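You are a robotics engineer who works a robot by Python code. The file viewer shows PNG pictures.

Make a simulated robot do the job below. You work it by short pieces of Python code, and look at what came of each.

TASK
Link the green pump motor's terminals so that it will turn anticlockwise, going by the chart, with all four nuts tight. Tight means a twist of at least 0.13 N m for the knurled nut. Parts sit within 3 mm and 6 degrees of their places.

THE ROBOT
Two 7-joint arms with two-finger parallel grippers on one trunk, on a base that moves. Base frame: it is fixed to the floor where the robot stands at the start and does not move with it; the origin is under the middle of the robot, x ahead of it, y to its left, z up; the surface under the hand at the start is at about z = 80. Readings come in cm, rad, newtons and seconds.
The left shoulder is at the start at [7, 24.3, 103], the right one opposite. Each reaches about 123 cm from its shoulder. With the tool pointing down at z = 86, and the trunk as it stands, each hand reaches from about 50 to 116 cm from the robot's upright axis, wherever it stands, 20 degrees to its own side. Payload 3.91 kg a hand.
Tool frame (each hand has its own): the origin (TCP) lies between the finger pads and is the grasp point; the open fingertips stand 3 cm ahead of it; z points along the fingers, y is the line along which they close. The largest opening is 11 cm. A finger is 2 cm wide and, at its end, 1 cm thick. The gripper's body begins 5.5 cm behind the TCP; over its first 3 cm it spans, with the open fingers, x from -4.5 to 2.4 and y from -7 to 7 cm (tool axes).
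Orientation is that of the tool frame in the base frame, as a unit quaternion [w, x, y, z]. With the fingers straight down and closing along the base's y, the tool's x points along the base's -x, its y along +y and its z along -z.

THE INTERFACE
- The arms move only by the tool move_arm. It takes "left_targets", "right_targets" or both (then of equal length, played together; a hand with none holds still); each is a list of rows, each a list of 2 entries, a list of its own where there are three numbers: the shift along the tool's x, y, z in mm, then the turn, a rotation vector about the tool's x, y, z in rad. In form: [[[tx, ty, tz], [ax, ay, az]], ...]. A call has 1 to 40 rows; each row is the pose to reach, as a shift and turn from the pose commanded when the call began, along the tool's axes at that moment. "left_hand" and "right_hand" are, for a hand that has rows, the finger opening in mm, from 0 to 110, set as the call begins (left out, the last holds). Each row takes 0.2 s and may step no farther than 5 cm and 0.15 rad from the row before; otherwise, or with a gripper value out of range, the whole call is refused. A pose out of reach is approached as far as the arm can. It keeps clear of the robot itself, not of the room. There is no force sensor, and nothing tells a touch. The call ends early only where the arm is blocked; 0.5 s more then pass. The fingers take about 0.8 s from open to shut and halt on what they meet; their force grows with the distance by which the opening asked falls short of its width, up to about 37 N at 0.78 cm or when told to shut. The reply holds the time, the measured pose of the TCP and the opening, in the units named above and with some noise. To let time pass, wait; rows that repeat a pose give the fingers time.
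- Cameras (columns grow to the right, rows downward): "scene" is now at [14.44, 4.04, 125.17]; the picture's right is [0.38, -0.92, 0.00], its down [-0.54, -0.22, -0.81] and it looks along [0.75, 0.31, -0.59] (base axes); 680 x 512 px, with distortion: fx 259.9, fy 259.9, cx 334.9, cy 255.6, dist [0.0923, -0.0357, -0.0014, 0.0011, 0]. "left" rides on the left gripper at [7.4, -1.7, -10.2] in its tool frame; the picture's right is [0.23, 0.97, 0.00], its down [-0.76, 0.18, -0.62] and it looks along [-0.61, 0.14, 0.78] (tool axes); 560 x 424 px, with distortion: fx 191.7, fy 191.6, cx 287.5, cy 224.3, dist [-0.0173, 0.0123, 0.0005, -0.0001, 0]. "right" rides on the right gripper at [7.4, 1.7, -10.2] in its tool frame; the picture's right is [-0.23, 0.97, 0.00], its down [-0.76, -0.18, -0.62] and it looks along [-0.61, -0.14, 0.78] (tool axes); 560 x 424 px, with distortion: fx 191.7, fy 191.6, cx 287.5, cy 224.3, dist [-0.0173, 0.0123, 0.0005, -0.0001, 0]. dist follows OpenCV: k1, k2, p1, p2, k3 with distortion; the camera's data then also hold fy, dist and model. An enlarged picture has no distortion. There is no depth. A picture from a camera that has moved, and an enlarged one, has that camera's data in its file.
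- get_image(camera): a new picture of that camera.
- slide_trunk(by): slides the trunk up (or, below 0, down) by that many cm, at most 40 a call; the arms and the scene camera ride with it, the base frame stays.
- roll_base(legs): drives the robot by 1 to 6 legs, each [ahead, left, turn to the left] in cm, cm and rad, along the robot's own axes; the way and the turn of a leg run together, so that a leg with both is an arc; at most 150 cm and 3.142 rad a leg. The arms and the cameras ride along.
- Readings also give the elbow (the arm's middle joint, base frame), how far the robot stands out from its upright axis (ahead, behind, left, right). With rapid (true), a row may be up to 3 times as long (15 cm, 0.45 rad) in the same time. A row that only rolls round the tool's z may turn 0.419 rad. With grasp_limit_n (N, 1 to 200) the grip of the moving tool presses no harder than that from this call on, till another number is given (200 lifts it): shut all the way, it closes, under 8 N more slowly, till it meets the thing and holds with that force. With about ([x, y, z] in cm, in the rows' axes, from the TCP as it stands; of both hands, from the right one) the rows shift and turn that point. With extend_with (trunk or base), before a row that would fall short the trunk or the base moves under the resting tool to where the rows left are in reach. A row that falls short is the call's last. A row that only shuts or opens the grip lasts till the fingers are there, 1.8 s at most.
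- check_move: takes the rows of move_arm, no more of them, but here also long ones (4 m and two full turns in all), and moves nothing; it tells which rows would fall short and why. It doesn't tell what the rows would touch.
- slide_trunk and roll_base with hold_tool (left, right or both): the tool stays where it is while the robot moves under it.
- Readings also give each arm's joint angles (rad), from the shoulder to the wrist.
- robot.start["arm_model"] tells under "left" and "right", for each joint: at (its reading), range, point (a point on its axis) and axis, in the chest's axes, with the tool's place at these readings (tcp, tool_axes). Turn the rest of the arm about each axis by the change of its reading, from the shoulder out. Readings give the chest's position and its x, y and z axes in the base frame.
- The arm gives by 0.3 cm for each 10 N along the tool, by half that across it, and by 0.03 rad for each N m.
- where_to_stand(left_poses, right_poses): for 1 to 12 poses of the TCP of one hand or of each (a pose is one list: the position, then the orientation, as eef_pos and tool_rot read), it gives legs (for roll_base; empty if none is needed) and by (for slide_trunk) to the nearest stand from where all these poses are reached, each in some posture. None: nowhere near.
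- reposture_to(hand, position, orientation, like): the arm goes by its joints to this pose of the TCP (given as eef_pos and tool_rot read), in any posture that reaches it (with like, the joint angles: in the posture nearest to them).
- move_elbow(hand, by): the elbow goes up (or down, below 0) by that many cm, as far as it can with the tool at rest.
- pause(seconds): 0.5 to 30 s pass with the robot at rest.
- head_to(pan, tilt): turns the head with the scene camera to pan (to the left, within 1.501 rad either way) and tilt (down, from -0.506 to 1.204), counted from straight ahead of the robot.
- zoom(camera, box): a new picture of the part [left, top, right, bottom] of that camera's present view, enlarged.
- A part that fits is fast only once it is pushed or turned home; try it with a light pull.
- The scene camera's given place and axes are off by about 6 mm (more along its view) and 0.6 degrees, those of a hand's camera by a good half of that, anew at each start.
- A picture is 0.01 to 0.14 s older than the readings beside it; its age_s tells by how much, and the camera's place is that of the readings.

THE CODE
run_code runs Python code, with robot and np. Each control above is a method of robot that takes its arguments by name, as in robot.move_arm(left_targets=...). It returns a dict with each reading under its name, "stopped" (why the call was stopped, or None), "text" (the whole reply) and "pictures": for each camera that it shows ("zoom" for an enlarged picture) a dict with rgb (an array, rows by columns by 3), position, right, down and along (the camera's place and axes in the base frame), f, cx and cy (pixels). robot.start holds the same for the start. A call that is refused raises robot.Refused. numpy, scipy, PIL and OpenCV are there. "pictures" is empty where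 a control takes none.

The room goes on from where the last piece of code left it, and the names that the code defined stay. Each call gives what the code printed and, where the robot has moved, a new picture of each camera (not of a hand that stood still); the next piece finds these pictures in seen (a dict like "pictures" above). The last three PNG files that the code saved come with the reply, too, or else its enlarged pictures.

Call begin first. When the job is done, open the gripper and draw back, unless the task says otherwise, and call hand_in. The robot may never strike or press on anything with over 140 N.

Request:
begin()

```text
The code runs in /workdir/runs/start0.
time: 0.0
left_eef_pos: [48.49, 58.19, 115.34]
left_tool_rot: [-0.002, 0.0, 1.0, -0.001]
left_finger_gap: 11.0
left_joint angles: [0.424, 2.018, -0.066, 2.025, 2.107, -1.714, 0.382]
left_elbow: [1.04, 73.24, 125.56]
right_eef_pos: [63.58, 8.94, 118.22]
right_tool_rot: [-0.001, 0.0, 1.0, -0.002]
right_finger_gap: 10.98
right_joint angles: [1.777, 0.284, -1.136, 1.73, -1.278, 2.011, -1.588]
right_elbow: [58.57, -36.35, 115.46]
trunk travel left (down, up): [-47.5, 46.5]
robot x, y, heading: [-0.19, 0.14, -0.001]
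stands out: [70.2, 27.0, 83.1, 44.2]
chest position: [0.69, 0.37, 103.01]
chest axes: [[1.0, 0.0, -0.0071], [0.0, 1.0, -0.0041], [0.0071, 0.0041, 1.0]]
head pan, tilt: [0.391, 0.62]
at 0 s; pictures: scene, right, left
```

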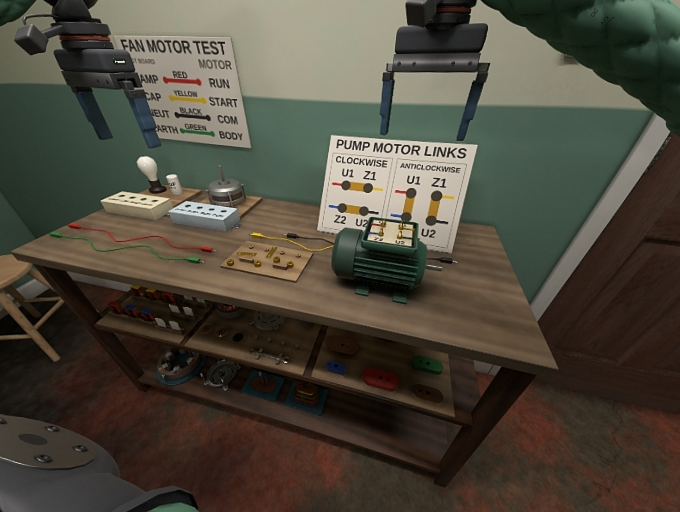

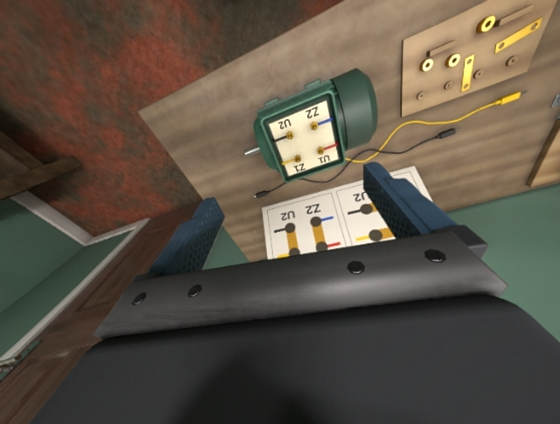

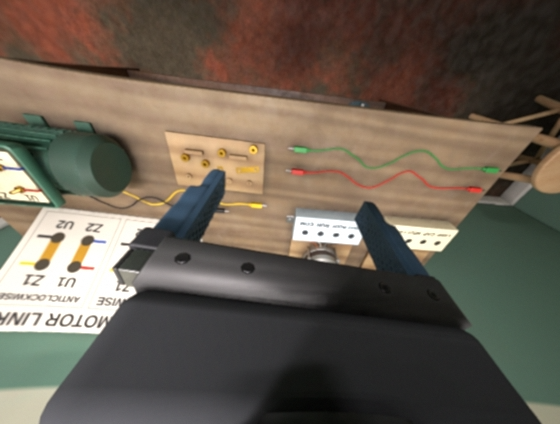

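```python
from PIL import Image
import json
def save(p,name):
    Image.fromarray(np.asarray(p['rgb']).astype(np.uint8)).save(name)
def zm(cam,box,name):
    r=robot.zoom(camera=cam,box=box); p=r['pictures']['zoom']; save(p,name); return p
z1=zm('scene',[315,130,485,300],'a.png')
z2=zm('scene',[215,220,325,300],'b.png')
z3=zm('right',[390,0,560,130],'c.png')
print({k:v for k,v in z3.items() if k!='rgb'}, z3['rgb'].shape)
print(robot.start.keys())
print(robot.start['arm_model'])
```

```text
{'position': array([ 56.2 ,  10.69, 128.36]), 'right': array([ 0.2276,  0.9737, -0.    ]), 'down': array([ 0.7613, -0.178 ,  0.6235]), 'along': array([ 0.6072, -0.142 , -0.7818]), 'f': 614.4, 'cx': -312.1, 'cy': 717.0, 'age_s': 0.016} (420, 560, 3)
dict_keys(['stopped', 'text', 'time', 'left_eef_pos', 'left_tool_rot', 'left_finger_gap', 'left_joint angles', 'left_elbow', 'right_eef_pos', 'right_tool_rot', 'right_finger_gap', 'right_joint angles', 'right_elbow', 'trunk travel left (down, up)', 'robot x, y, heading', 'stands out', 'chest position', 'chest axes', 'head pan, tilt', 'pictures', 'arm_model'])
{'left': {'at': [0.42359, 2.01725, -0.06545, 2.02476, 2.10714, -1.71444, 0.38275], 'range': [[-1.15192, 2.96706], [-0.40143, 2.56563], [-2.56563, 2.56563], [0.03491, 2.51327], [-2.86234, 2.86234], [-2.00713, 2.00713], [-3.00197, 3.00197]], 'point': [[6.27, 15.17, 0.18], [6.27, 23.83, 0.22], [3.35, 38.44, 6.64], [-0.02, 72.62, 22.98], [15.53, 69.74, 27.33], [46.63, 57.16, 32.51], [46.7, 57.2, 27.01]], 'axis': [[0.0, -1.0, -0.0041], [0.9087, -0.0017, 0.4174], [0.1803, -0.9004, -0.3961], [0.3163, 0.4343, -0.8434], [-0.9161, 0.3708, -0.1526], [-0.3735, -0.9276, -0.0118], [-0.0132, -0.0074, 0.9999]], 'slides': [False, False, False, False, False, False, False], 'tcp': [46.88, 57.3, 13.51], 'tool_axes':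 [[-0.9999, 0.0002, -0.0132], [0.0001, 1.0, 0.0074], [0.0132, 0.0074, -0.9999]]}, 'right': {'at': [1.77727, 0.28484, -1.13551, 1.72927, -1.27688, 2.0101, -1.58773], 'range': [[-1.15192, 2.96706], [-0.40143, 2.56563], [-2.56563, 2.56563], [0.03491, 2.51327], [-2.86234, 2.86234], [-2.00713, 2.00713], [-3.00197, 3.00197]], 'point': [[6.27, -16.01, 0.05], [6.27, -24.67, 0.02], [21.49, -29.24, 3.3], [57.59, -36.69, 12.7], [61.27, -22.81, 20.61], [61.6, 7.81, 35.27], [61.68, 7.85, 29.77]], 'axis': [[0.0, -1.0, -0.0041], [0.2119, 0.004, -0.9773], [0.9379, -0.2818, 0.2022], [-0.308, -0.4081, 0.8594], [0.0097, 0.9019, 0.4318], [-0.9998, 0.0171, -0.0131], [0.0132, 0.0071, -0.9999]], 'slides': [False, False, False, False, False, False, False], 'tcp': [61.86, 7.94, 16.27], 'tool_axes': [[-0.9999, 0.0001, -0.0132], [0.0, 1.0, 0.0071], [0.0132, 0.0071, -0.9999]]}}
at 0 s; pictures: a.png, b.png, c.png
```

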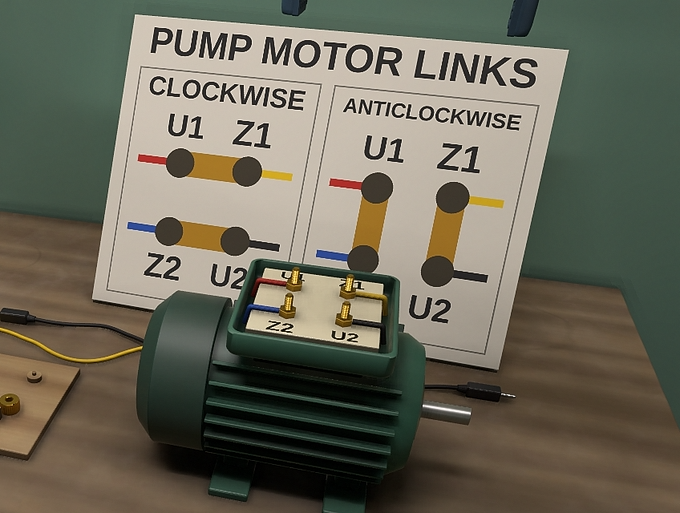

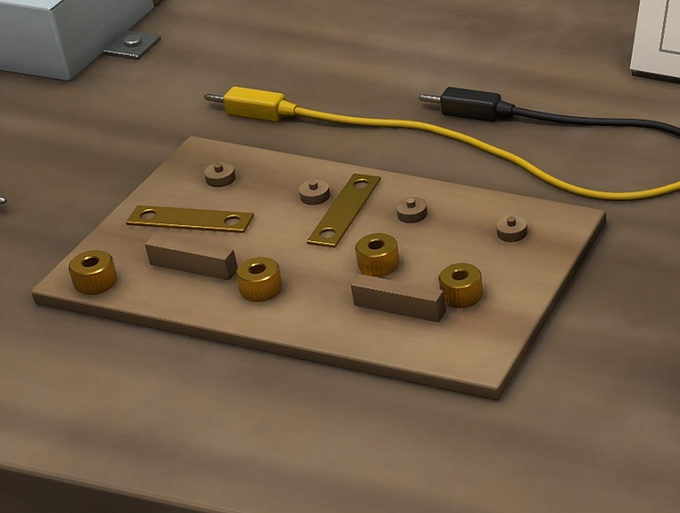

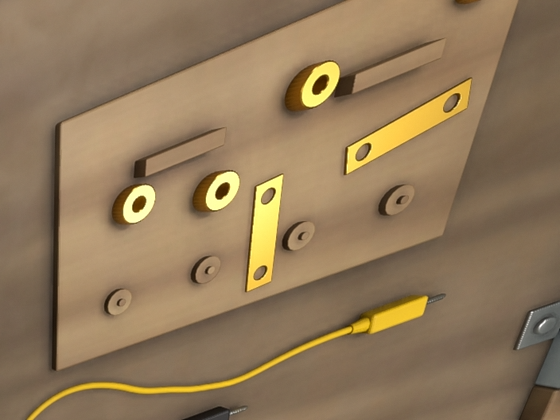

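```python
z1=zm('scene',[360,205,425,255],'a.png')
z2=zm('right',[255,90,355,185],'b.png')
z3=zm('left',[155,115,275,205],'c.png')
for k,p in robot.start['pictures'].items(): print(k,{kk:v for kk,v in p.items() if kk!='rgb'})
print(robot.start['text'])
import inspect
print([m for m in dir(robot) if not m.startswith('_')])
```

```text
scene {'position': array([ 14.44,   4.04, 125.17]), 'right': array([ 0.3812, -0.9245,  0.0011]), 'down': array([-0.5423, -0.2245, -0.8097]), 'along': array([ 0.7488,  0.308 , -0.5869]), 'f': 259.9, 'cx': 334.9, 'cy': 255.6, 'fy': 259.9, 'dist': array([ 0.0923, -0.0357, -0.0014,  0.0011,  0.    ]), 'model': 'radial', 'age_s': 0.051}
right {'position': array([ 56.2 ,  10.69, 128.36]), 'right': array([ 0.2276,  0.9737, -0.    ]), 'down': array([ 0.7613, -0.178 ,  0.6235]), 'along': array([ 0.6072, -0.142 , -0.7818]), 'f': 191.7, 'cx': 287.5, 'cy': 224.3, 'fy': 191.6, 'dist': array([-0.0173,  0.0123,  0.0005, -0.0001,  0.    ]), 'model': 'radial', 'age_s': 0.016}
left {'position': array([ 41.1 ,  56.59, 125.45]), 'right': array([-2.264e-01,  9.740e-01, -7.000e-04]), 'down': array([0.7622, 0.1776, 0.6225]), 'along': array([ 0.6064,  0.1404, -0.7826]), 'f': 191.7, 'cx': 287.5, 'cy': 224.3, 'fy': 191.6, 'dist': array([-0.0173,  0.0123,  0.0005, -0.0001,  0.    ]), 'model': 'radial', 'age_s': 0.023}
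time: 0.0
left_eef_pos: [48.49, 58.19, 115.34]
left_tool_rot: [-0.002, 0.0, 1.0, -0.001]
left_finger_gap: 11.0
left_joint angles: [0.424, 2.018, -0.066, 2.025, 2.107, -1.714, 0.382]
left_elbow: [1.04, 73.24, 125.56]
right_eef_pos: [63.58, 8.94, 118.22]
right_tool_rot: [-0.001, 0.0, 1.0, -0.002]
right_finger_gap: 10.98
right_joint angles: [1.777, 0.284, -1.136, 1.73, -1.278, 2.011, -1.588]
right_elbow: [58.57, -36.35, 115.46]
trunk travel left (down, up): [-47.5, 46.5]
robot x, y, heading: [-0.19, 0.14, -0.001]
stands out: [70.2, 27.0, 83.1, 44.2]
chest position: [0.69, 0.37, 103.01]
chest axes: [[1.0, 0.0, -0.0071], [0.0, 1.0, -0.0041], [0.0071, 0.0041, 1.0]]
head pan, tilt: [0.391, 0.62]
['Refused', 'start']
at 0 s; pictures: a.png, b.png, c.png
```

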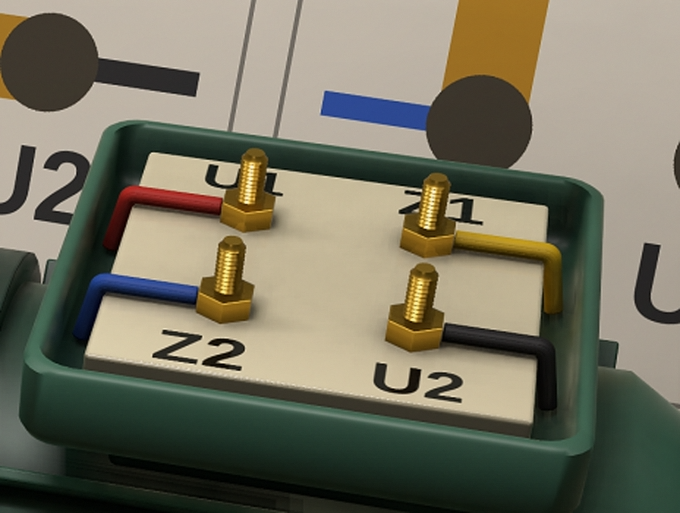

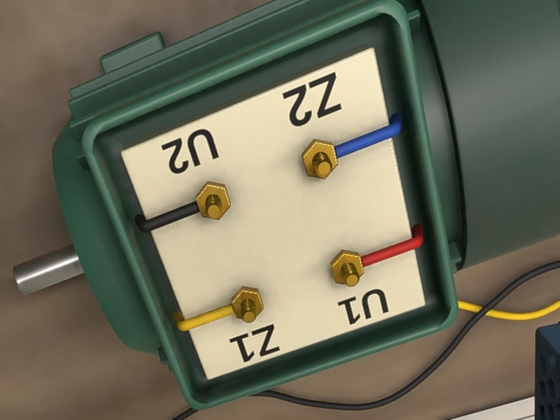

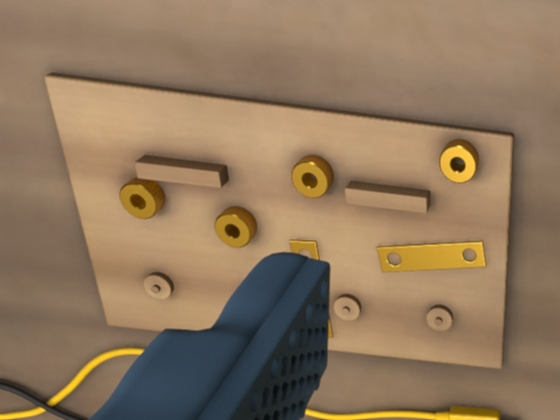

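```python
import cv2
from scipy.spatial.transform import Rotation as Rot
np.set_printoptions(precision=3,suppress=True,linewidth=150)
def ray(p,uv):
    u,v=uv
    if 'dist' in p and p.get('dist') is not None:
        K=np.array([[p['f'],0,p['cx']],[0,p.get('fy',p['f']),p['cy']],[0,0,1]])
        x,y=cv2.undistortPoints(np.array([[[u,v]]],float),K,np.array(p['dist']))[0,0]
    else:
        x,y=(u-p['cx'])/p['f'],(v-p['cy'])/p['f']
    d=np.array(p['right'])*x+np.array(p['down'])*y+np.array(p['along'])
    return np.array(p['position'],float),d/np.linalg.norm(d)
def proj(p,X):
    X=np.atleast_2d(X)-p['position']
    c=np.stack([X@p['right'],X@p['down'],X@p['along']],1)
    K=np.array([[p['f'],0,p['cx']],[0,p.get('fy',p['f']),p['cy']],[0,0,1]])
    d=np.array(p['dist']) if 'dist' in p else np.zeros(5)
    return cv2.projectPoints(c,np.zeros(3),np.zeros(3),K,d)[0][:,0]
def tri(obs):
    A=np.zeros((3,3));b=np.zeros(3);rs=[]
    for p,uv in obs:
        o,d=ray(p,uv);M=np.eye(3)-np.outer(d,d);A+=M;b+=M@o;rs.append((o,M))
    X=np.linalg.solve(A,b)
    return X,[round(float(np.linalg.norm(M@(X-o))),3) for o,M in rs]
def onz(p,uv,z):
    o,d=ray(p,uv);return o+d*(z-o[2])/d[2]
for n,a,b in [('U1',(254,153),(351,279)),('Z1',(437,177),(250,314)),('Z2',(232,241),(321,168)),('U2',(424,268),(213,212))]:
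    print(n,*tri([(z1,a),(z2,b)]))
zs=zm('scene',[215,220,325,300],'b.png')
zr=zm('right',[390,0,560,130],'a.png')
zl=z3
for n,a,b,c in [('n1',(460,272),(136,203),(140,200)),('n2',(376,243),(222,189),(233,230)),('n3',(258,267),(319,83),(310,179)),('h1',(327,233),(268,195),(304,254)),('h3',(232,220),(363,152),(394,259)),('h4',(148,214),(451,102),(470,254)),('corner',(499,390),(60,124),(49,74))]:
    print(n,*tri([(zs,a),(zr,b),(zl,c)]))
```

```text
U1 [67.433 13.758 96.951] [0.081, 0.081]
Z1 [67.867  9.843 96.962] [0.046, 0.046]
Z2 [63.47  13.233 96.943] [0.103, 0.103]
U2 [64.021  9.322 96.885] [0.094, 0.094]
n1 [61.406 36.722 81.777] [0.489, 0.475, 0.36]
n2 [61.831 41.252 81.891] [0.406, 0.4, 0.297]
n3 [58.327 44.988 81.938] [0.406, 0.43, 0.305]
h1 [62.775 44.56  80.945] [0.339, 0.328, 0.237]
h3 [61.941 49.174 80.983] [0.325, 0.338, 0.23]
h4 [60.757 53.002 81.028] [0.355, 0.369, 0.25]
corner [56.867 32.481 80.254] [0.439, 0.385, 0.347]
at 0 s; pictures: b.png, a.png
```

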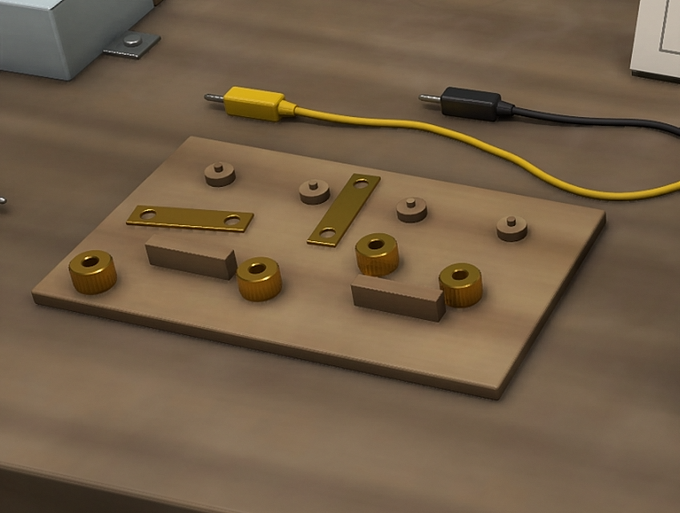

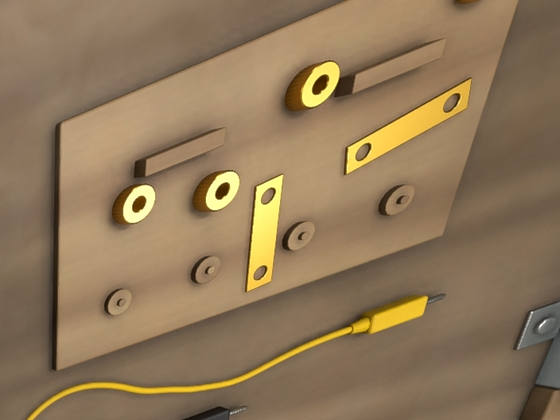

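```python
S=robot.start['pictures']
print('chart TL',*tri([(S['scene'],(331,135)),(S['left'],(137,333))]))
print('chart BR',*tri([(S['scene'],(453,251)),(S['right'],(262,208))]))
print('chart BL',*tri([(S['scene'],(318,231)),(S['right'],(415,166))]))
for i in range(5):
    r=robot.pause(seconds=0.5)
    print(r['left_eef_pos'],r['left_tool_rot'],r['left_finger_gap'],r['left_joint angles'],list(r['pictures'].keys()))
print(r['text'])
print(robot.check_move(left_targets=[[[-170,-466,160],[0,0,0]]])['text'])
```

```text
chart TL [ 88.901  35.94  108.715] [0.029, 0.029]
chart BR [84.754 -3.596 81.801] [0.014, 0.014]
chart BL [81.916 38.083 80.798] [0.169, 0.169]
[48.44, 58.24, 115.37] [-0.002, 0.0, 1.0, -0.002] 11.0 [0.426, 2.018, -0.066, 2.025, 2.108, -1.716, 0.382] []
[48.44, 58.23, 115.36] [-0.002, 0.0, 1.0, -0.002] 11.0 [0.426, 2.018, -0.066, 2.025, 2.108, -1.716, 0.382] []
[48.44, 58.23, 115.36] [-0.002, 0.0, 1.0, -0.002] 11.0 [0.426, 2.018, -0.066, 2.025, 2.108, -1.716, 0.382] []
[48.44, 58.23, 115.36] [-0.002, 0.0, 1.0, -0.002] 11.0 [0.426, 2.018, -0.066, 2.025, 2.108, -1.716, 0.382] []
[48.44, 58.23, 115.36] [-0.002, 0.0, 1.0, -0.002] 11.0 [0.426, 2.018, -0.066, 2.025, 2.108, -1.716, 0.382] []
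time: 2.5
left_eef_pos: [48.44, 58.23, 115.36]
left_tool_rot: [-0.002, 0.0, 1.0, -0.002]
left_finger_gap: 11.0
left_joint angles: [0.426, 2.018, -0.066, 2.025, 2.108, -1.716, 0.382]
left_elbow: [0.84, 72.98, 125.6]
right_eef_pos: [63.57, 8.89, 118.17]
right_tool_rot: [-0.001, 0.0, 1.0, -0.002]
right_finger_gap: 10.98
right_joint angles: [1.777, 0.286, -1.136, 1.73, -1.276, 2.011, -1.588]
right_elbow: [58.49, -36.27, 115.47]
trunk travel left (down, up): [-47.5, 46.5]
robot x, y, heading: [-0.19, 0.14, -0.001]
stands out: [70.2, 27.0, 83.1, 44.2]
chest position: [0.69, 0.37, 103.01]
chest axes: [[1.0, 0.0, -0.0071], [0.0, 1.0, -0.0041], [0.0071, 0.0041, 1.0]]
head pan, tilt: [0.391, 0.62]
left hand would fall short: row 1 (row 1: the arm would meet the other arm; short by 9.7 cm and 0.0 rad; the last pose is in reach with the trunk moved by 10.0 cm; with extend_with the robot looks for a place from which the rows are in reach)
at 3 s; pictures: scene
```

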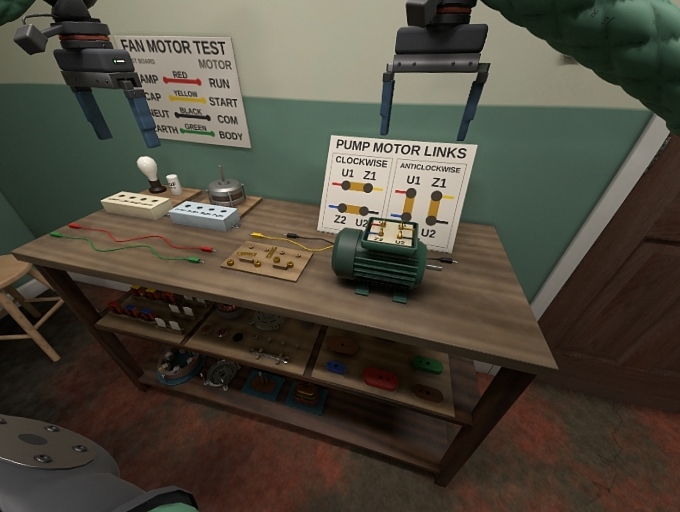

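```python
ST={}
def upd(r):
    ST.update({k:v for k,v in r.items() if k not in('pictures',)})
    if r.get('stopped'): print('STOPPED:',r['stopped'])
    return r
upd(r)
def pose(h):
    q=ST[h+'_tool_rot'];return np.array(ST[h+'_eef_pos'],float),Rot.from_quat([q[1],q[2],q[3],q[0]])
RD=Rot.from_matrix(np.array([[-1,0,0],[0,1,0],[0,0,-1.]]))
def Rdown(yaw): return Rot.from_rotvec([0,0,yaw])*RD
def rows_for(t,rv,step=25,astep=0.12,hold=0):
    t=np.array(t,float);rv=np.array(rv,float)
    n=int(max(1,np.ceil(np.linalg.norm(t)/step),np.ceil(np.linalg.norm(rv)/astep)))
    rows=[[list(map(float,t*(i+1)/n)),list(map(float,rv*(i+1)/n))] for i in range(n)]
    return rows+[rows[-1]]*hold
def delta(h,P,R=None):
    p,r=pose(h)
    t=r.inv().apply(np.array(P,float)-p)*10
    rv=(r.inv()*R).as_rotvec() if R is not None else np.zeros(3)
    return t,rv
def mv(h,rows,grip=None,**kw):
    a={h+'_targets':rows}
    if grip is not None:a[h+'_hand']=grip
    return upd(robot.move_arm(**a,**kw))
def go(h,P,R=None,step=25,astep=0.12,grip=None,**kw):
    t,rv=delta(h,P,R)
    return mv(h,rows_for(t,rv,step,astep),grip,**kw)
def chk(h,P,R=None):
    t,rv=delta(h,P,R)
    return robot.check_move(**{h+'_targets':[[list(map(float,t)),list(map(float,rv))]]})['text']
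def st(h='left'):
    p,r=pose(h)
    e=(r*RD.inv()).as_rotvec()
    print(h,p,'rot',e,'gap',ST[h+'_finger_gap'],'q',ST[h+'_joint angles'],'elbow',ST[h+'_elbow'],'chest',ST['chest position'],'t',ST['time'])
print(chk('right',[60,-25,115],RD))
go('right',[60,-25,115],RD);st('right')
print(chk('left',[60,45,95],RD))
print(chk('left',[60,45,83.8],RD))
print(chk('left',[65,11,99],RD))
go('left',[60,45,95],RD);st()
```

```text
every row is in reach
right [ 59.9  -25.22 114.93] rot [-0.004  0.002  0.   ] gap 10.98 q [2.021, 0.979, -1.461, 2.044, -1.114, 1.871, -1.993] elbow [36.55, -66.88, 117.81] chest [0.56, 0.18, 102.91] t 6.3
every row is in reach
every row is in reach
every row is in reach
left [59.89 45.03 94.97] rot [ 0.002 -0.002 -0.002] gap 11.0 q [-0.29, 2.114, 0.244, 2.122, 1.974, -1.232, 0.63] elbow [18.71, 70.0, 129.61] chest [0.71, 0.16, 102.9] t 9.7
at 10 s; pictures: scene, right, left
```

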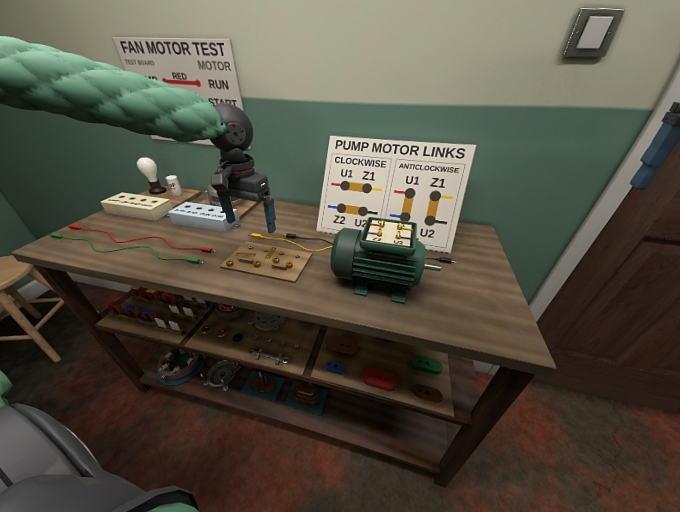

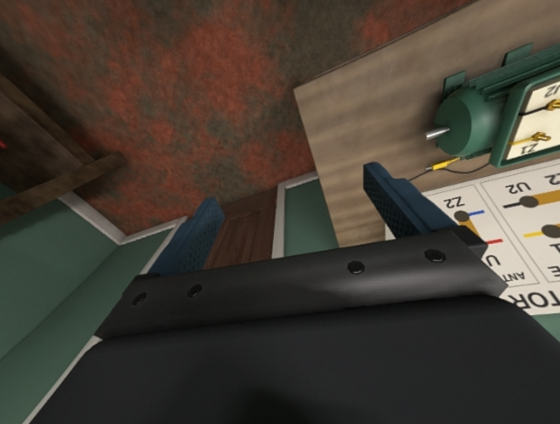

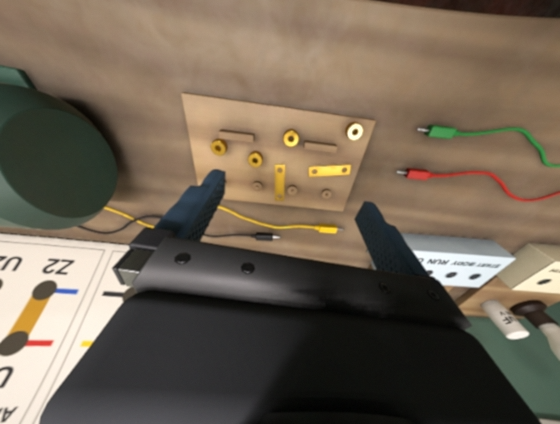

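```python
def zat(cam,X,half,name=None,base=None):
    # enlarged picture centred on world point X; half = half-width in px
    p=robot.get_image(camera=cam); upd(p); p=p['pictures'][cam]
    u,v=proj(p,X)[0]
    H,W=p['rgb'].shape[:2]
    hh=half*H/W
    u=np.clip(u,half,W-half);v=np.clip(v,hh,H-hh)
    r=robot.zoom(camera=cam,box=[int(u-half),int(v-hh),int(u+half),int(v+hh)])
    z=r['pictures']['zoom']; z['P']=np.array(r[cam+'_eef_pos']) if cam!='scene' and cam+'_eef_pos' in r else None
    z['st']=dict(ST)
    if name: save(z,name)
    return z
a=zat('left',[61.5,44,81],100,'a.png')
print(robot.zoom(camera='left',box=[200,100,300,180]).keys())
mv('left',[[[0,0,0],[0,0,0]]],grip=0);st()
zf=zat('left',pose('left')[0]+[0,0,-1.5],50,'b.png')
zg=zat('scene',pose('left')[0]+[0,0,2],60,'c.png')
print({k:v for k,v in zf.items() if k not in('rgb','st')})
```

```text
dict_keys(['stopped', 'text', '5.20 times; it has an f, cx and cy of its own', 'pictures'])
left [60.   45.09 95.2 ] rot [ 0.    -0.002 -0.002] gap 0.03 q [-0.29, 2.112, 0.244, 2.122, 1.976, -1.232, 0.628] elbow [18.7, 70.03, 129.72] chest [0.71, 0.16, 102.9] t 11.3
{'position': array([ 52.71,  43.42, 105.29]), 'right': array([-0.227,  0.974,  0.004]), 'down': array([0.761, 0.175, 0.625]), 'along': array([ 0.608,  0.144, -0.78 ]), 'f': 1056.7, 'cx': 288.2, 'cy': 322.5, 'age_s': 0.038, 'P': None}
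at 11 s; pictures: scene, left, a.png, b.png, c.png
```

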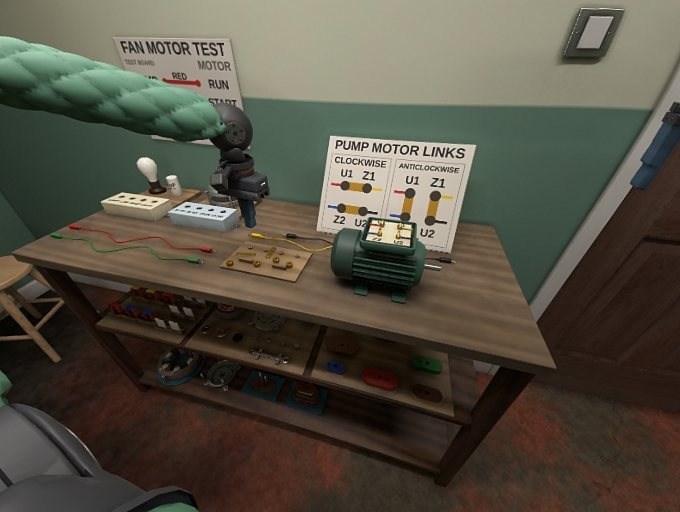

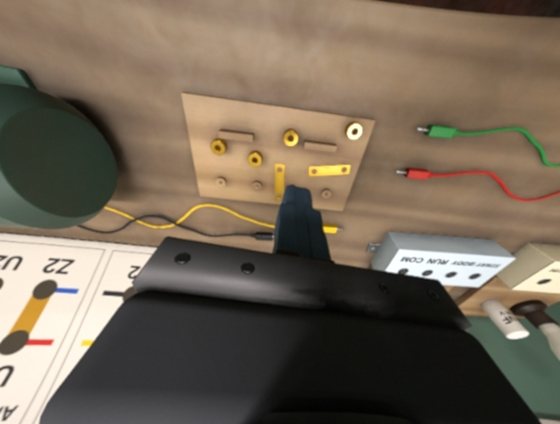

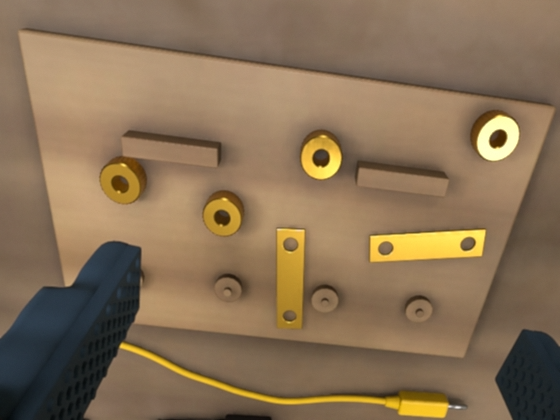

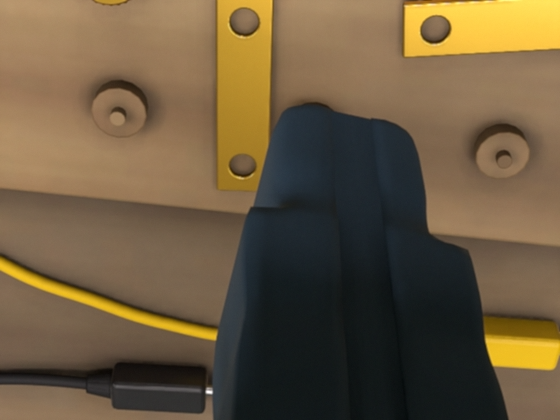

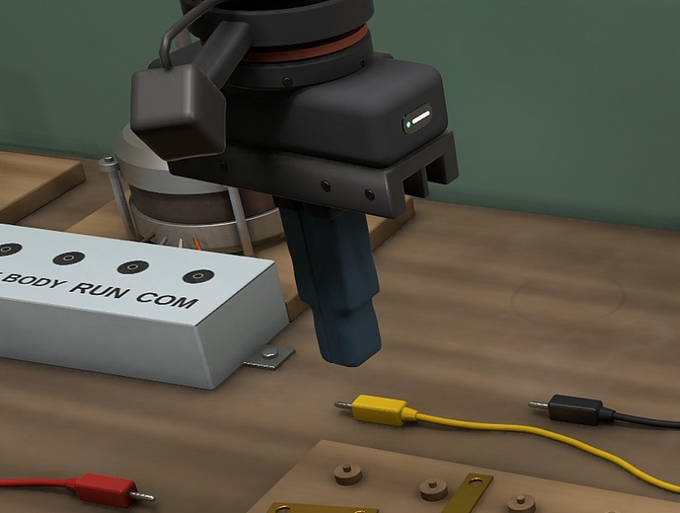

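```python
CAL=[]
C0=np.array([62.5,47,81.])
def snap(cam,X,half,name=None):
    r=robot.get_image(camera=cam); upd(r); p=r['pictures'][cam]
    u,v=proj(p,X)[0]
    H,W=p['rgb'].shape[:2]; hh=half*H/W
    u=np.clip(u,half,W-half);v=np.clip(v,hh,H-hh)
    z=robot.zoom(camera=cam,box=[int(u-half),int(v-hh),int(u+half),int(v+hh)])['pictures']['zoom']
    z['full']=p; z['st']=dict(ST)
    if name: save(z,name)
    return z
def montage(ps,name,cols=3,scale=1):
    ims=[np.asarray(p['rgb'] if isinstance(p,dict) else p).astype(np.uint8) for p in ps]
    h=max(i.shape[0] for i in ims);w=max(i.shape[1] for i in ims)
    rows=(len(ims)+cols-1)//cols
    M=np.zeros((rows*h,cols*w,3),np.uint8)
    for k,i in enumerate(ims): M[k//cols*h:k//cols*h+i.shape[0],k%cols*w:k%cols*w+i.shape[1]]=i
    if scale!=1: M=cv2.resize(M,None,fx=scale,fy=scale,interpolation=cv2.INTER_AREA)
    Image.fromarray(M).save(name)
mv('left',[[[0,0,0],[0,0,0]]],grip=110)
for P,yaw in [([62,47,92],0),([62,47,92],0.8),([62,47,92],1.6),([62,47,92],2.2),([62,47,98],1.2),([62,47,92],-0.8),([62,47,92],-1.6),([62,47,92],-2.4),([62,47,92],-3.1)]:
    go('left',P,Rdown(yaw));robot.pause(seconds=0.5)
    CAL.append(snap('left',C0,70));st()
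montage(CAL,'a.png',3,0.8)
```

```text
left [61.98 46.94 91.83] rot [-0.002  0.002 -0.002] gap 11.02 q [-0.36, 2.103, 0.239, 2.077, 1.944, -1.194, 0.593] elbow [20.23, 70.26, 127.94] chest [0.69, 0.16, 102.91] t 13.5
left [62.03 47.09 91.96] rot [0.002 0.004 0.799] gap 11.02 q [-0.321, 2.208, 0.138, 2.072, 2.028, -1.098, 1.34] elbow [20.79, 67.54, 132.7] chest [0.79, -0.0, 102.75] t 16.0
left [61.84 46.96 92.19] rot [-0.    -0.     1.605] gap 11.02 q [-0.305, 2.295, 0.066, 2.077, 2.098, -1.009, 2.1] elbow [21.09, 64.91, 136.34] chest [0.78, 0.11, 103.08] t 18.4
left [62.13 47.   91.73] rot [-0.    -0.002  2.197] gap 11.02 q [-0.307, 2.354, 0.024, 2.073, 2.152, -0.953, 2.651] elbow [21.85, 62.48, 138.24] chest [0.72, -0.05, 102.9] t 20.2
left [62.03 46.93 98.23] rot [-0.002  0.002  1.205] gap 11.02 q [-0.251, 2.185, 0.192, 2.047, 2.073, -1.218, 1.733] elbow [18.52, 68.05, 132.71] chest [0.7, -0.0, 102.9] t 23.0
left [61.91 47.06 91.81] rot [-0.002  0.002 -0.801] gap 11.02 q [-0.438, 1.988, 0.391, 2.075, 1.864, -1.321, -0.164] elbow [20.09, 73.36, 122.39] chest [0.66, 0.09, 103.05] t 27.3
left [62.11 46.95 92.1 ] rot [ 0.007  0.    -1.602] gap 11.02 q [-0.473, 1.958, 0.452, 2.075, 1.84, -1.356, -0.951] elbow [20.07, 73.65, 120.75] chest [0.67, 0.08, 103.05] t 29.5
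left [62.05 47.16 92.02] rot [-0.003 -0.003 -2.397] gap 11.02 q [-0.527, 1.922, 0.524, 2.073, 1.822, -1.395, -1.74] elbow [19.91, 74.5, 119.16] chest [0.83, 0.03, 103.14] t 31.9
left [61.84 47.06 91.9 ] rot [ 0.     0.003 -3.102] gap 11.02 q [-0.56, 1.902, 0.571, 2.079, 1.803, -1.419, -2.429] elbow [20.2, 74.63, 117.89] chest [0.79, -0.04, 103.1] t 34.0
at 34 s; pictures: scene, left, a.png
```

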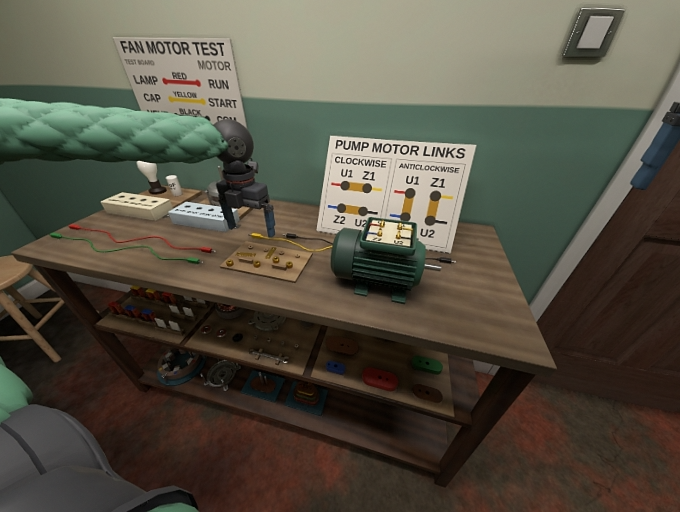

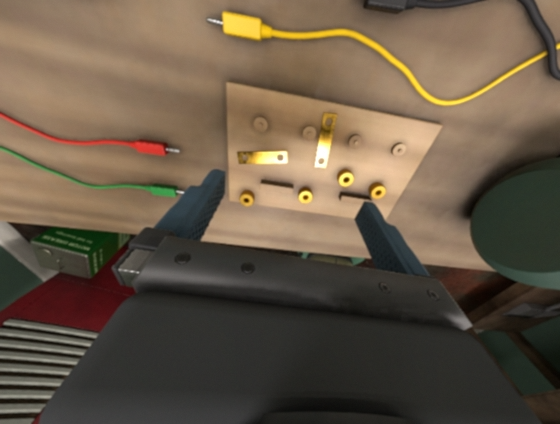

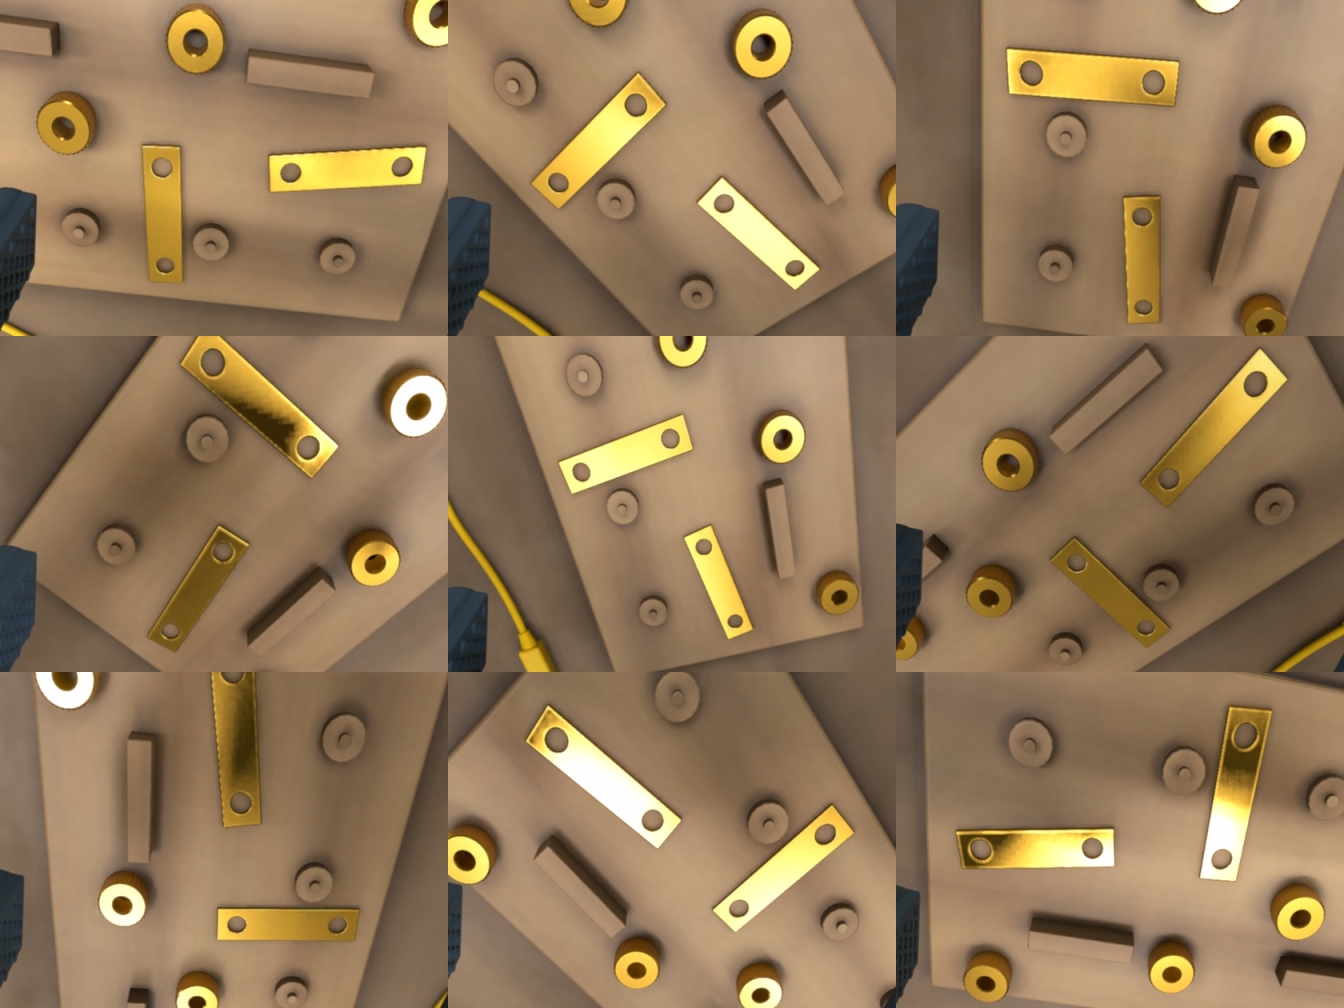

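```python
CMD={'left':[np.array([62,47,92.]),Rdown(-3.1)],'right':[np.array([60,-25,115.]),RD]}
LOG=[]
def mv(h,rows,grip=None,**kw):
    a={h+'_targets':rows}
    if grip is not None:a[h+'_hand']=grip
    r=upd(robot.move_arm(**a,**kw))
    p,R=CMD[h]
    t,rv=np.array(rows[-1][0])/10,np.array(rows[-1][1])
    R2=R*Rot.from_rotvec(rv)
    if 'about' in kw:
        ab=np.array(kw['about'],float); p2=p+R.apply(ab+t)-R2.apply(ab)
    else: p2=p+R.apply(t)
    CMD[h]=[p2,R2]
    pm,Rm=pose(h)
    LOG.append((h,p2.copy(),R2,pm,Rm,ST['time']))
    if np.linalg.norm(pm-p2)>0.6 or r.get('stopped'): print('!! off by',pm-p2,r['text'][:400])
    return r
def delta(h,P,R=None):
    p,r=CMD[h]
    t=r.inv().apply(np.array(P,float)-p)*10
    rv=(r.inv()*R).as_rotvec() if R is not None else np.zeros(3)
    return t,rv
def st(h='left'):
    p,r=pose(h);pc,rc=CMD[h]
    print(h,'cmd',pc,'yaw %.3f'%((rc*RD.inv()).as_rotvec()[2]),'meas-cmd',p-pc,'drot',(r*rc.inv()).as_rotvec(),'gap',ST[h+'_finger_gap'],'q',ST[h+'_joint angles'],'t',ST['time'])
def snap(cam,X,half,name=None):
    r=robot.get_image(camera=cam); upd(r); p=r['pictures'][cam]
    u,v=proj(p,X)[0]
    H,W=p['rgb'].shape[:2]; hh=half*H/W
    u=np.clip(u,half,W-half);v=np.clip(v,hh,H-hh)
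    z=robot.zoom(camera=cam,box=[int(u-half),int(v-hh),int(u+half),int(v+hh)])['pictures']['zoom']
    z['full']=p; z['st']=dict(ST); z['cam']=cam
    if cam!='scene': z['cmd']=(CMD[cam][0].copy(),CMD[cam][1])
    if name: save(z,name)
    return z
CAL0=CAL;CAL=[]
for P,yaw in [([62,47,92],-3.1),([62,47,92],-2.3),([62,47,92],-1.5),([62,47,97],-0.7),([62,47,92],0),([57,47,92],0),([62,47,92],0.8),([62,47,92],1.6),([62,47,93],2.2),([62,47,92],1.0),([62,47,92],0),([62,47,88],0)]:
    go('left',P,Rdown(yaw));robot.pause(seconds=0.5)
    CAL.append(snap('left',C0,80));st()
def holes(z):
    im=np.asarray(z['rgb']).astype(float)
    im=cv2.GaussianBlur(im,(0,0),0.8)
    R_,G_,B_=im[...,0],im[...,1],im[...,2]
    m=((B_/(R_+1)>0.5)&(G_/(R_+1)<0.93)&(R_<215)).astype(np.uint8)
    n,lab,stt,cen=cv2.connectedComponentsWithStats(m,connectivity=4)
    out=[]
    for i in range(1,n):
        if 80<stt[i,4]<2500:
            c=max(cv2.findContours((lab==i).astype(np.uint8),cv2.RETR_EXTERNAL,cv2.CHAIN_APPROX_NONE)[0],key=len)
            if len(c)<10: continue
            e=cv2.fitEllipse(c)
            fill=cv2.contourArea(c)/(np.pi*e[1][0]*e[1][1]/4)
            if fill>0.93 and e[1][0]/e[1][1]>0.55: out.append((np.array(e[0]),e[1]))
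    return out
for z in CAL:
    print([ (onz(z,c,81)[:2].round(2).tolist(),round(e[1],1)) for c,e in holes(z)])
```

```text
left cmd [62. 47. 92.] yaw -3.100 meas-cmd [-0.13  0.04 -0.07] drot [ 0.     0.    -0.002] gap 11.02 q [-0.562, 1.904, 0.572, 2.077, 1.805, -1.419, -2.429] t 34.7
left cmd [62. 47. 92.] yaw -2.300 meas-cmd [-0.1  -0.03 -0.03] drot [-0.001 -0.003 -0.006] gap 11.02 q [-0.517, 1.927, 0.513, 2.08, 1.824, -1.388, -1.642] t 37.7
left cmd [62. 47. 92.] yaw -1.500 meas-cmd [-0.07 -0.04 -0.08] drot [-0.     0.003 -0.001] gap 11.02 q [-0.476, 1.958, 0.452, 2.079, 1.843, -1.354, -0.846] t 40.1
left cmd [62. 47. 97.] yaw -0.700 meas-cmd [-0.14 -0.09 -0.11] drot [ 0.006 -0.002 -0.004] gap 11.02 q [-0.37, 2.007, 0.405, 2.058, 1.927, -1.382, -0.082] t 42.3
left cmd [62. 47. 92.] yaw 0.000 meas-cmd [-0.31 -0.1  -0.01] drot [ 0.002 -0.002 -0.002] gap 11.02 q [-0.389, 2.042, 0.312, 2.082, 1.895, -1.26, 0.627] t 44.5
left cmd [57. 47. 92.] yaw 0.000 meas-cmd [-0.32  0.03  0.11] drot [ 0.002 -0.004 -0.004] gap 11.02 q [-0.243, 1.95, 0.222, 2.185, 1.845, -1.326, 0.667] t 46.3
left cmd [62. 47. 92.] yaw 0.800 meas-cmd [-0.16  0.   -0.13] drot [ 0.003 -0.003 -0.001] gap 11.02 q [-0.354, 2.11, 0.234, 2.08, 1.943, -1.19, 1.4] t 49.3
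left cmd [62. 47. 92.] yaw 1.600 meas-cmd [-0.05 -0.18 -0.17] drot [ 0.003  0.    -0.004] gap 11.02 q [-0.319, 2.208, 0.138, 2.079, 2.021, -1.093, 2.147] t 51.6
left cmd [62. 47. 93.] yaw 2.200 meas-cmd [-0.08 -0.18 -0.02] drot [-0.001 -0.002  0.001] gap 11.02 q [-0.29, 2.302, 0.065, 2.075, 2.114, -1.019, 2.684] t 53.6
left cmd [62. 47. 92.] yaw 1.000 meas-cmd [-0.09 -0.17 -0.14] drot [-0.002 -0.001 -0.006] gap 11.02 q [-0.349, 2.121, 0.222, 2.079, 1.955, -1.178, 1.587] t 56.8
left cmd [62. 47. 92.] yaw 0.000 meas-cmd [-0.11  0.01 -0.1 ] drot [ 0.002  0.    -0.004] gap 11.02 q [-0.4, 2.03, 0.33, 2.079, 1.892, -1.276, 0.621] t 59.5
left cmd [62. 47. 88.] yaw 0.000 meas-cmd [-0.17 -0.11 -0.17] drot [ 0.002  0.    -0.002] gap 11.02 q [-0.457, 2.03, 0.314, 2.089, 1.848, -1.213, 0.642] t 60.8
[([66.75, 44.12], 23.8), ([62.0, 47.87], 23.3), ([60.94, 51.65], 20.2), ([62.87, 43.37], 23.7)]
[([61.32, 51.87], 24.0), ([67.12, 44.34], 20.0), ([63.27, 43.6], 21.8)]
[([61.52, 52.32], 25.6), ([62.62, 48.55], 18.7), ([63.48, 44.04], 16.2), ([67.33, 44.78], 15.7)]
[([61.36, 52.82], 19.1), ([59.07, 44.85], 13.1), ([62.48, 49.04], 16.4), ([63.35, 44.52], 13.7), ([67.21, 45.28], 12.1)]
[([58.65, 45.17], 19.9), ([60.94, 52.99], 18.9), ([62.9, 44.74], 18.3), ([62.05, 49.23], 17.7), ([66.74, 45.48], 14.5)]
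[([60.83, 53.05], 14.8), ([62.77, 44.73], 14.6), ([61.93, 49.26], 14.4), ([66.65, 45.48], 13.2)]
[([61.49, 41.44], 25.4), ([58.03, 45.24], 16.6), ([62.34, 44.68], 20.5), ([66.18, 45.42], 18.1), ([61.48, 49.15], 21.3), ([60.38, 52.9], 18.7)]
[([66.02, 44.74], 23.0), ([62.18, 44.0], 22.4), ([61.33, 48.48], 16.1), ([60.22, 52.23], 14.2)]
[([66.05, 44.43], 24.7), ([60.91, 40.33], 29.9), ([62.18, 43.66], 23.0), ([61.34, 48.19], 16.5), ([60.24, 51.95], 15.6)]
[([57.89, 45.0], 14.6), ([62.24, 44.42], 21.2), ([66.09, 45.17], 19.1), ([60.27, 52.71], 14.9)]
[([58.62, 45.18], 20.1), ([60.93, 53.05], 19.0), ([62.9, 44.75], 18.3), ([62.05, 49.27], 17.5), ([66.77, 45.51], 14.6)]
[([58.74, 45.07], 23.1), ([61.02, 52.9], 22.4), ([62.97, 44.65], 20.8), ([62.12, 49.13], 20.7), ([66.82, 45.39], 17.2)]
at 61 s; pictures: scene, left, 110_zoom.png, 114_zoom.png, 118_zoom.png
```

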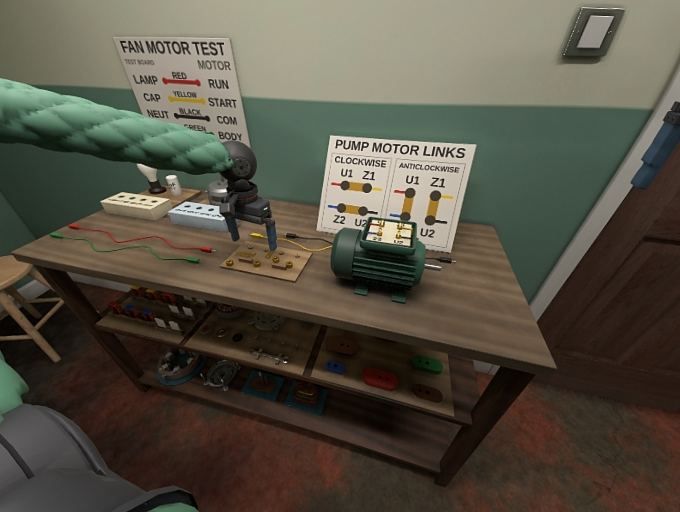

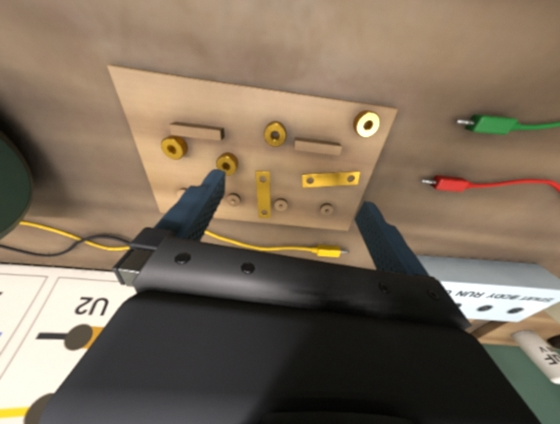

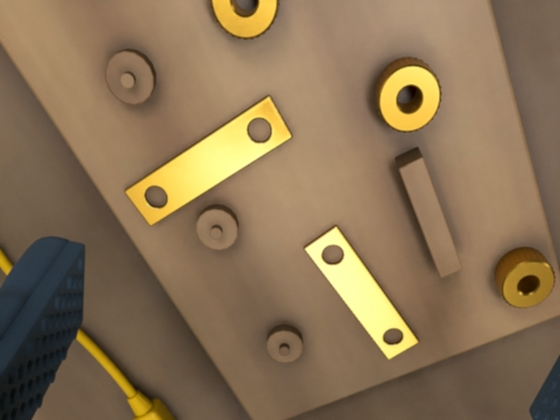

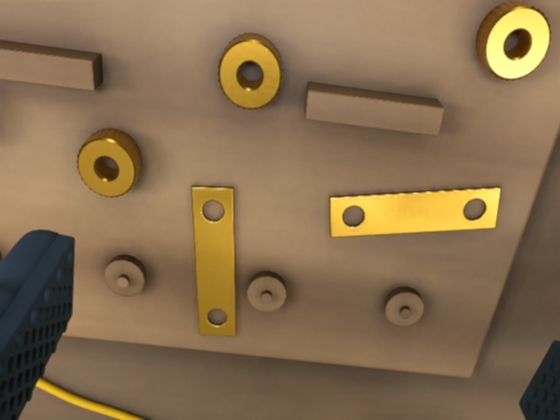

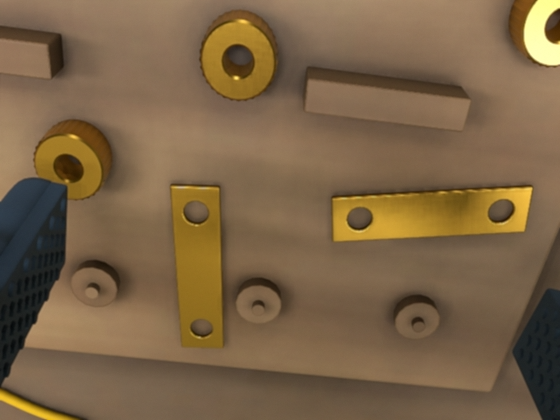

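```python
from scipy.optimize import least_squares
H0=np.array([[62.8,44.2,80.8],[66.7,44.95,80.8],[61.95,48.7,80.8],[60.9,52.5,80.8]])
OBS=[]
for k,z in enumerate(CAL):
    for c,e in holes(z):
        X=onz(z,c,81);d=np.linalg.norm(H0[:,:2]-X[:2],axis=1)
        if d.min()<1.2: OBS.append((k,int(d.argmin()),c))
def camRM(z):
    M=np.stack([z['right'],z['down'],z['along']],1); return Rot.from_matrix(M)
# nominal camera in tool frame
rel=[(z['cmd'][1].inv().apply(z['position']-z['cmd'][0]),z['cmd'][1].inv()*camRM(z)) for z in CAL]
for a,b in rel: print(a,b.as_rotvec())
tc0=np.array([7.4,-1.7,-10.2]);Rc0=Rot.concatenate([b for a,b in rel]).mean()
def pj(z,pos,Rc,X):
    c=Rc.inv().apply(np.atleast_2d(X)-pos);return np.stack([z['f']*c[:,0]/c[:,2]+z['cx'],z['f']*c[:,1]/c[:,2]+z['cy']],1)
def campose(z,x,mode):
    if mode=='given':
        R=camRM(z);Rt=R*Rc0.inv(); return z['position']+Rt.apply(x[:3]),R*Rot.from_rotvec(x[3:6])
    p,Rt=z['cmd'];Rt=Rot.from_rotvec([x[18],x[19],0])*Rt
    return p+Rt.apply(tc0+x[:3]),Rt*Rc0*Rot.from_rotvec(x[3:6])
def res(x,mode):
    H=x[6:18].reshape(4,3);o=[]
    for k,j,c in OBS:
        o+=list(pj(CAL[k],*campose(CAL[k],x,mode),H[j])[0]-c)
    o+=list(x[:3]/0.35*1.0)+list(x[3:6]/0.006*1.0)+list(x[18:20]/0.003)+list((H[:,2]-H[:,2].mean())/0.01)
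    return np.array(o)
SOL={}
for mode in['given','cmd']:
    s=least_squares(res,np.r_[np.zeros(6),H0.ravel(),0,0],args=(mode,));SOL[mode]=s.x
    H=s.x[6:18].reshape(4,3)
    print(mode,s.x[:3],s.x[3:6]*1000,s.x[18:]*1000,'rms',np.sqrt(np.mean(s.fun[:2*len(OBS)]**2)));print(H,np.linalg.norm(H[0]-H[1]),np.linalg.norm(H[2]-H[3]))
    rr=s.fun[:2*len(OBS)].reshape(-1,2)
    for k in range(len(CAL)): print(k,rr[[i for i,o in enumerate(OBS) if o[0]==k]].mean(0),end='; ')
    print()
```

```text
[  7.4    -1.764 -10.18 ] [-0.566 -0.449  1.287]
[  7.303  -1.778 -10.12 ] [-0.568 -0.452  1.294]
[  7.34   -1.865 -10.12 ] [-0.567 -0.451  1.29 ]
[  7.486  -1.73  -10.13 ] [-0.565 -0.45   1.288]
[  7.47  -1.76 -10.13] [-0.571 -0.452  1.29 ]
[  7.67  -1.7  -10.28] [-0.573 -0.451  1.291]
[  7.413  -1.568 -10.02 ] [-0.571 -0.453  1.289]
[  7.47   -1.593 -10.07 ] [-0.566 -0.452  1.292]
[  7.284  -1.612 -10.18 ] [-0.566 -0.449  1.29 ]
[  7.553  -1.582 -10.16 ] [-0.565 -0.453  1.29 ]
[  7.48  -1.67 -10.21] [-0.567 -0.449  1.29 ]
[  7.37  -1.81 -10.2 ] [-0.564 -0.45   1.289]
given [ 0.303 -0.476 -0.089] [ -4.655 -10.569  -4.592] [0. 0.] rms 1.509995104771576
[[62.841 44.003 80.857]
 [66.754 44.757 80.856]
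 [61.986 48.562 80.857]
 [60.868 52.386 80.851]] 3.985045175185847 3.9837762375243577
0 [-0.121  2.123]; 1 [1.713 0.919]; 2 [1.108 0.6  ]; 3 [ 1.287 -0.666]; 4 [ 0.125 -0.384]; 5 [-0.239  0.294]; 6 [-2.937 -1.943]; 7 [-0.015  2.725]; 8 [-1.151 -1.407]; 9 [-1.139  1.206]; 10 [-0.872 -0.727]; 11 [ 2.235 -2.291]; 
cmd [ 0.139 -0.873 -0.   ] [ -0.03   10.079 -11.441] [ 5.434 -0.857] rms 1.1556148761522909
[[62.989 44.075 80.689]
 [66.9   44.896 80.69 ]
 [62.055 48.63  80.693]
 [60.881 52.472 80.691]] 3.9957901127466875 4.017165805497191
0 [-0.702 -2.063]; 1 [0.978 2.034]; 2 [-1.47   1.161]; 3 [ 0.116 -1.686]; 4 [-0.505  2.156]; 5 [0.847 0.481]; 6 [-0.074  1.497]; 7 [0.634 0.057]; 8 [-0.261 -0.176]; 9 [-0.397 -1.237]; 10 [ 1.153 -0.671]; 11 [-0.175 -1.278];
at 61 s; pictures: none, as the robot has not moved
```

```python
for P,R,half in [([62,47,87],Rdown(1.3),90),([62,47,87],Rdown(-1.3),90),([62,47,87],Rdown(-2.8),90),([62,47,108],Rdown(-2.8),50),([62,47,108],Rdown(-1.3),50),([62,47,108],Rdown(0),50),([62,47,108],Rdown(1.6),50),
                 ([62,52,92],Rot.from_rotvec([-0.45,0,0])*Rdown(0),80),([62,44,92],Rot.from_rotvec([0.3,0,0])*Rdown(0),80),([57,47,90],Rot.from_rotvec([0,-0.4,0])*Rdown(0),80),([65,47,92],Rot.from_rotvec([0,0.25,0])*Rdown(0),80),([62,47,92],Rdown(0),80)]:
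    go('left',P,R);robot.pause(seconds=0.5)
    CAL.append(snap('left',C0,half))
st()
FZ=[]
for g,box in [(110,[180,150,270,218]),(110,[330,180,420,248]),(30,[250,160,340,228]),(12,[250,160,340,228])]:
    mv('left',[[[0,0,0],[0,0,0]]],grip=g);upd(robot.pause(seconds=0.5))
    z=robot.zoom(camera='left',box=box)['pictures']['zoom'];z['gap']=ST['left_finger_gap'];FZ.append(z);print(z['gap'],z['f'],z['cx'],z['cy'])
montage(FZ,'a.png',2)
```

```text
left cmd [62. 47. 92.] yaw -0.000 meas-cmd [-0.07 -0.16 -0.07] drot [-0.002 -0.004 -0.002] gap 11.02 q [-0.365, 2.084, 0.26, 2.08, 1.929, -1.211, 0.606] t 99.2
11.02 1175.2 664.8 458.6
11.02 1175.2 -259.3 273.8
3.02 1179.7 233.4 397.3
1.19 1179.7 233.4 397.3
at 104 s; pictures: scene, left, a.png
```

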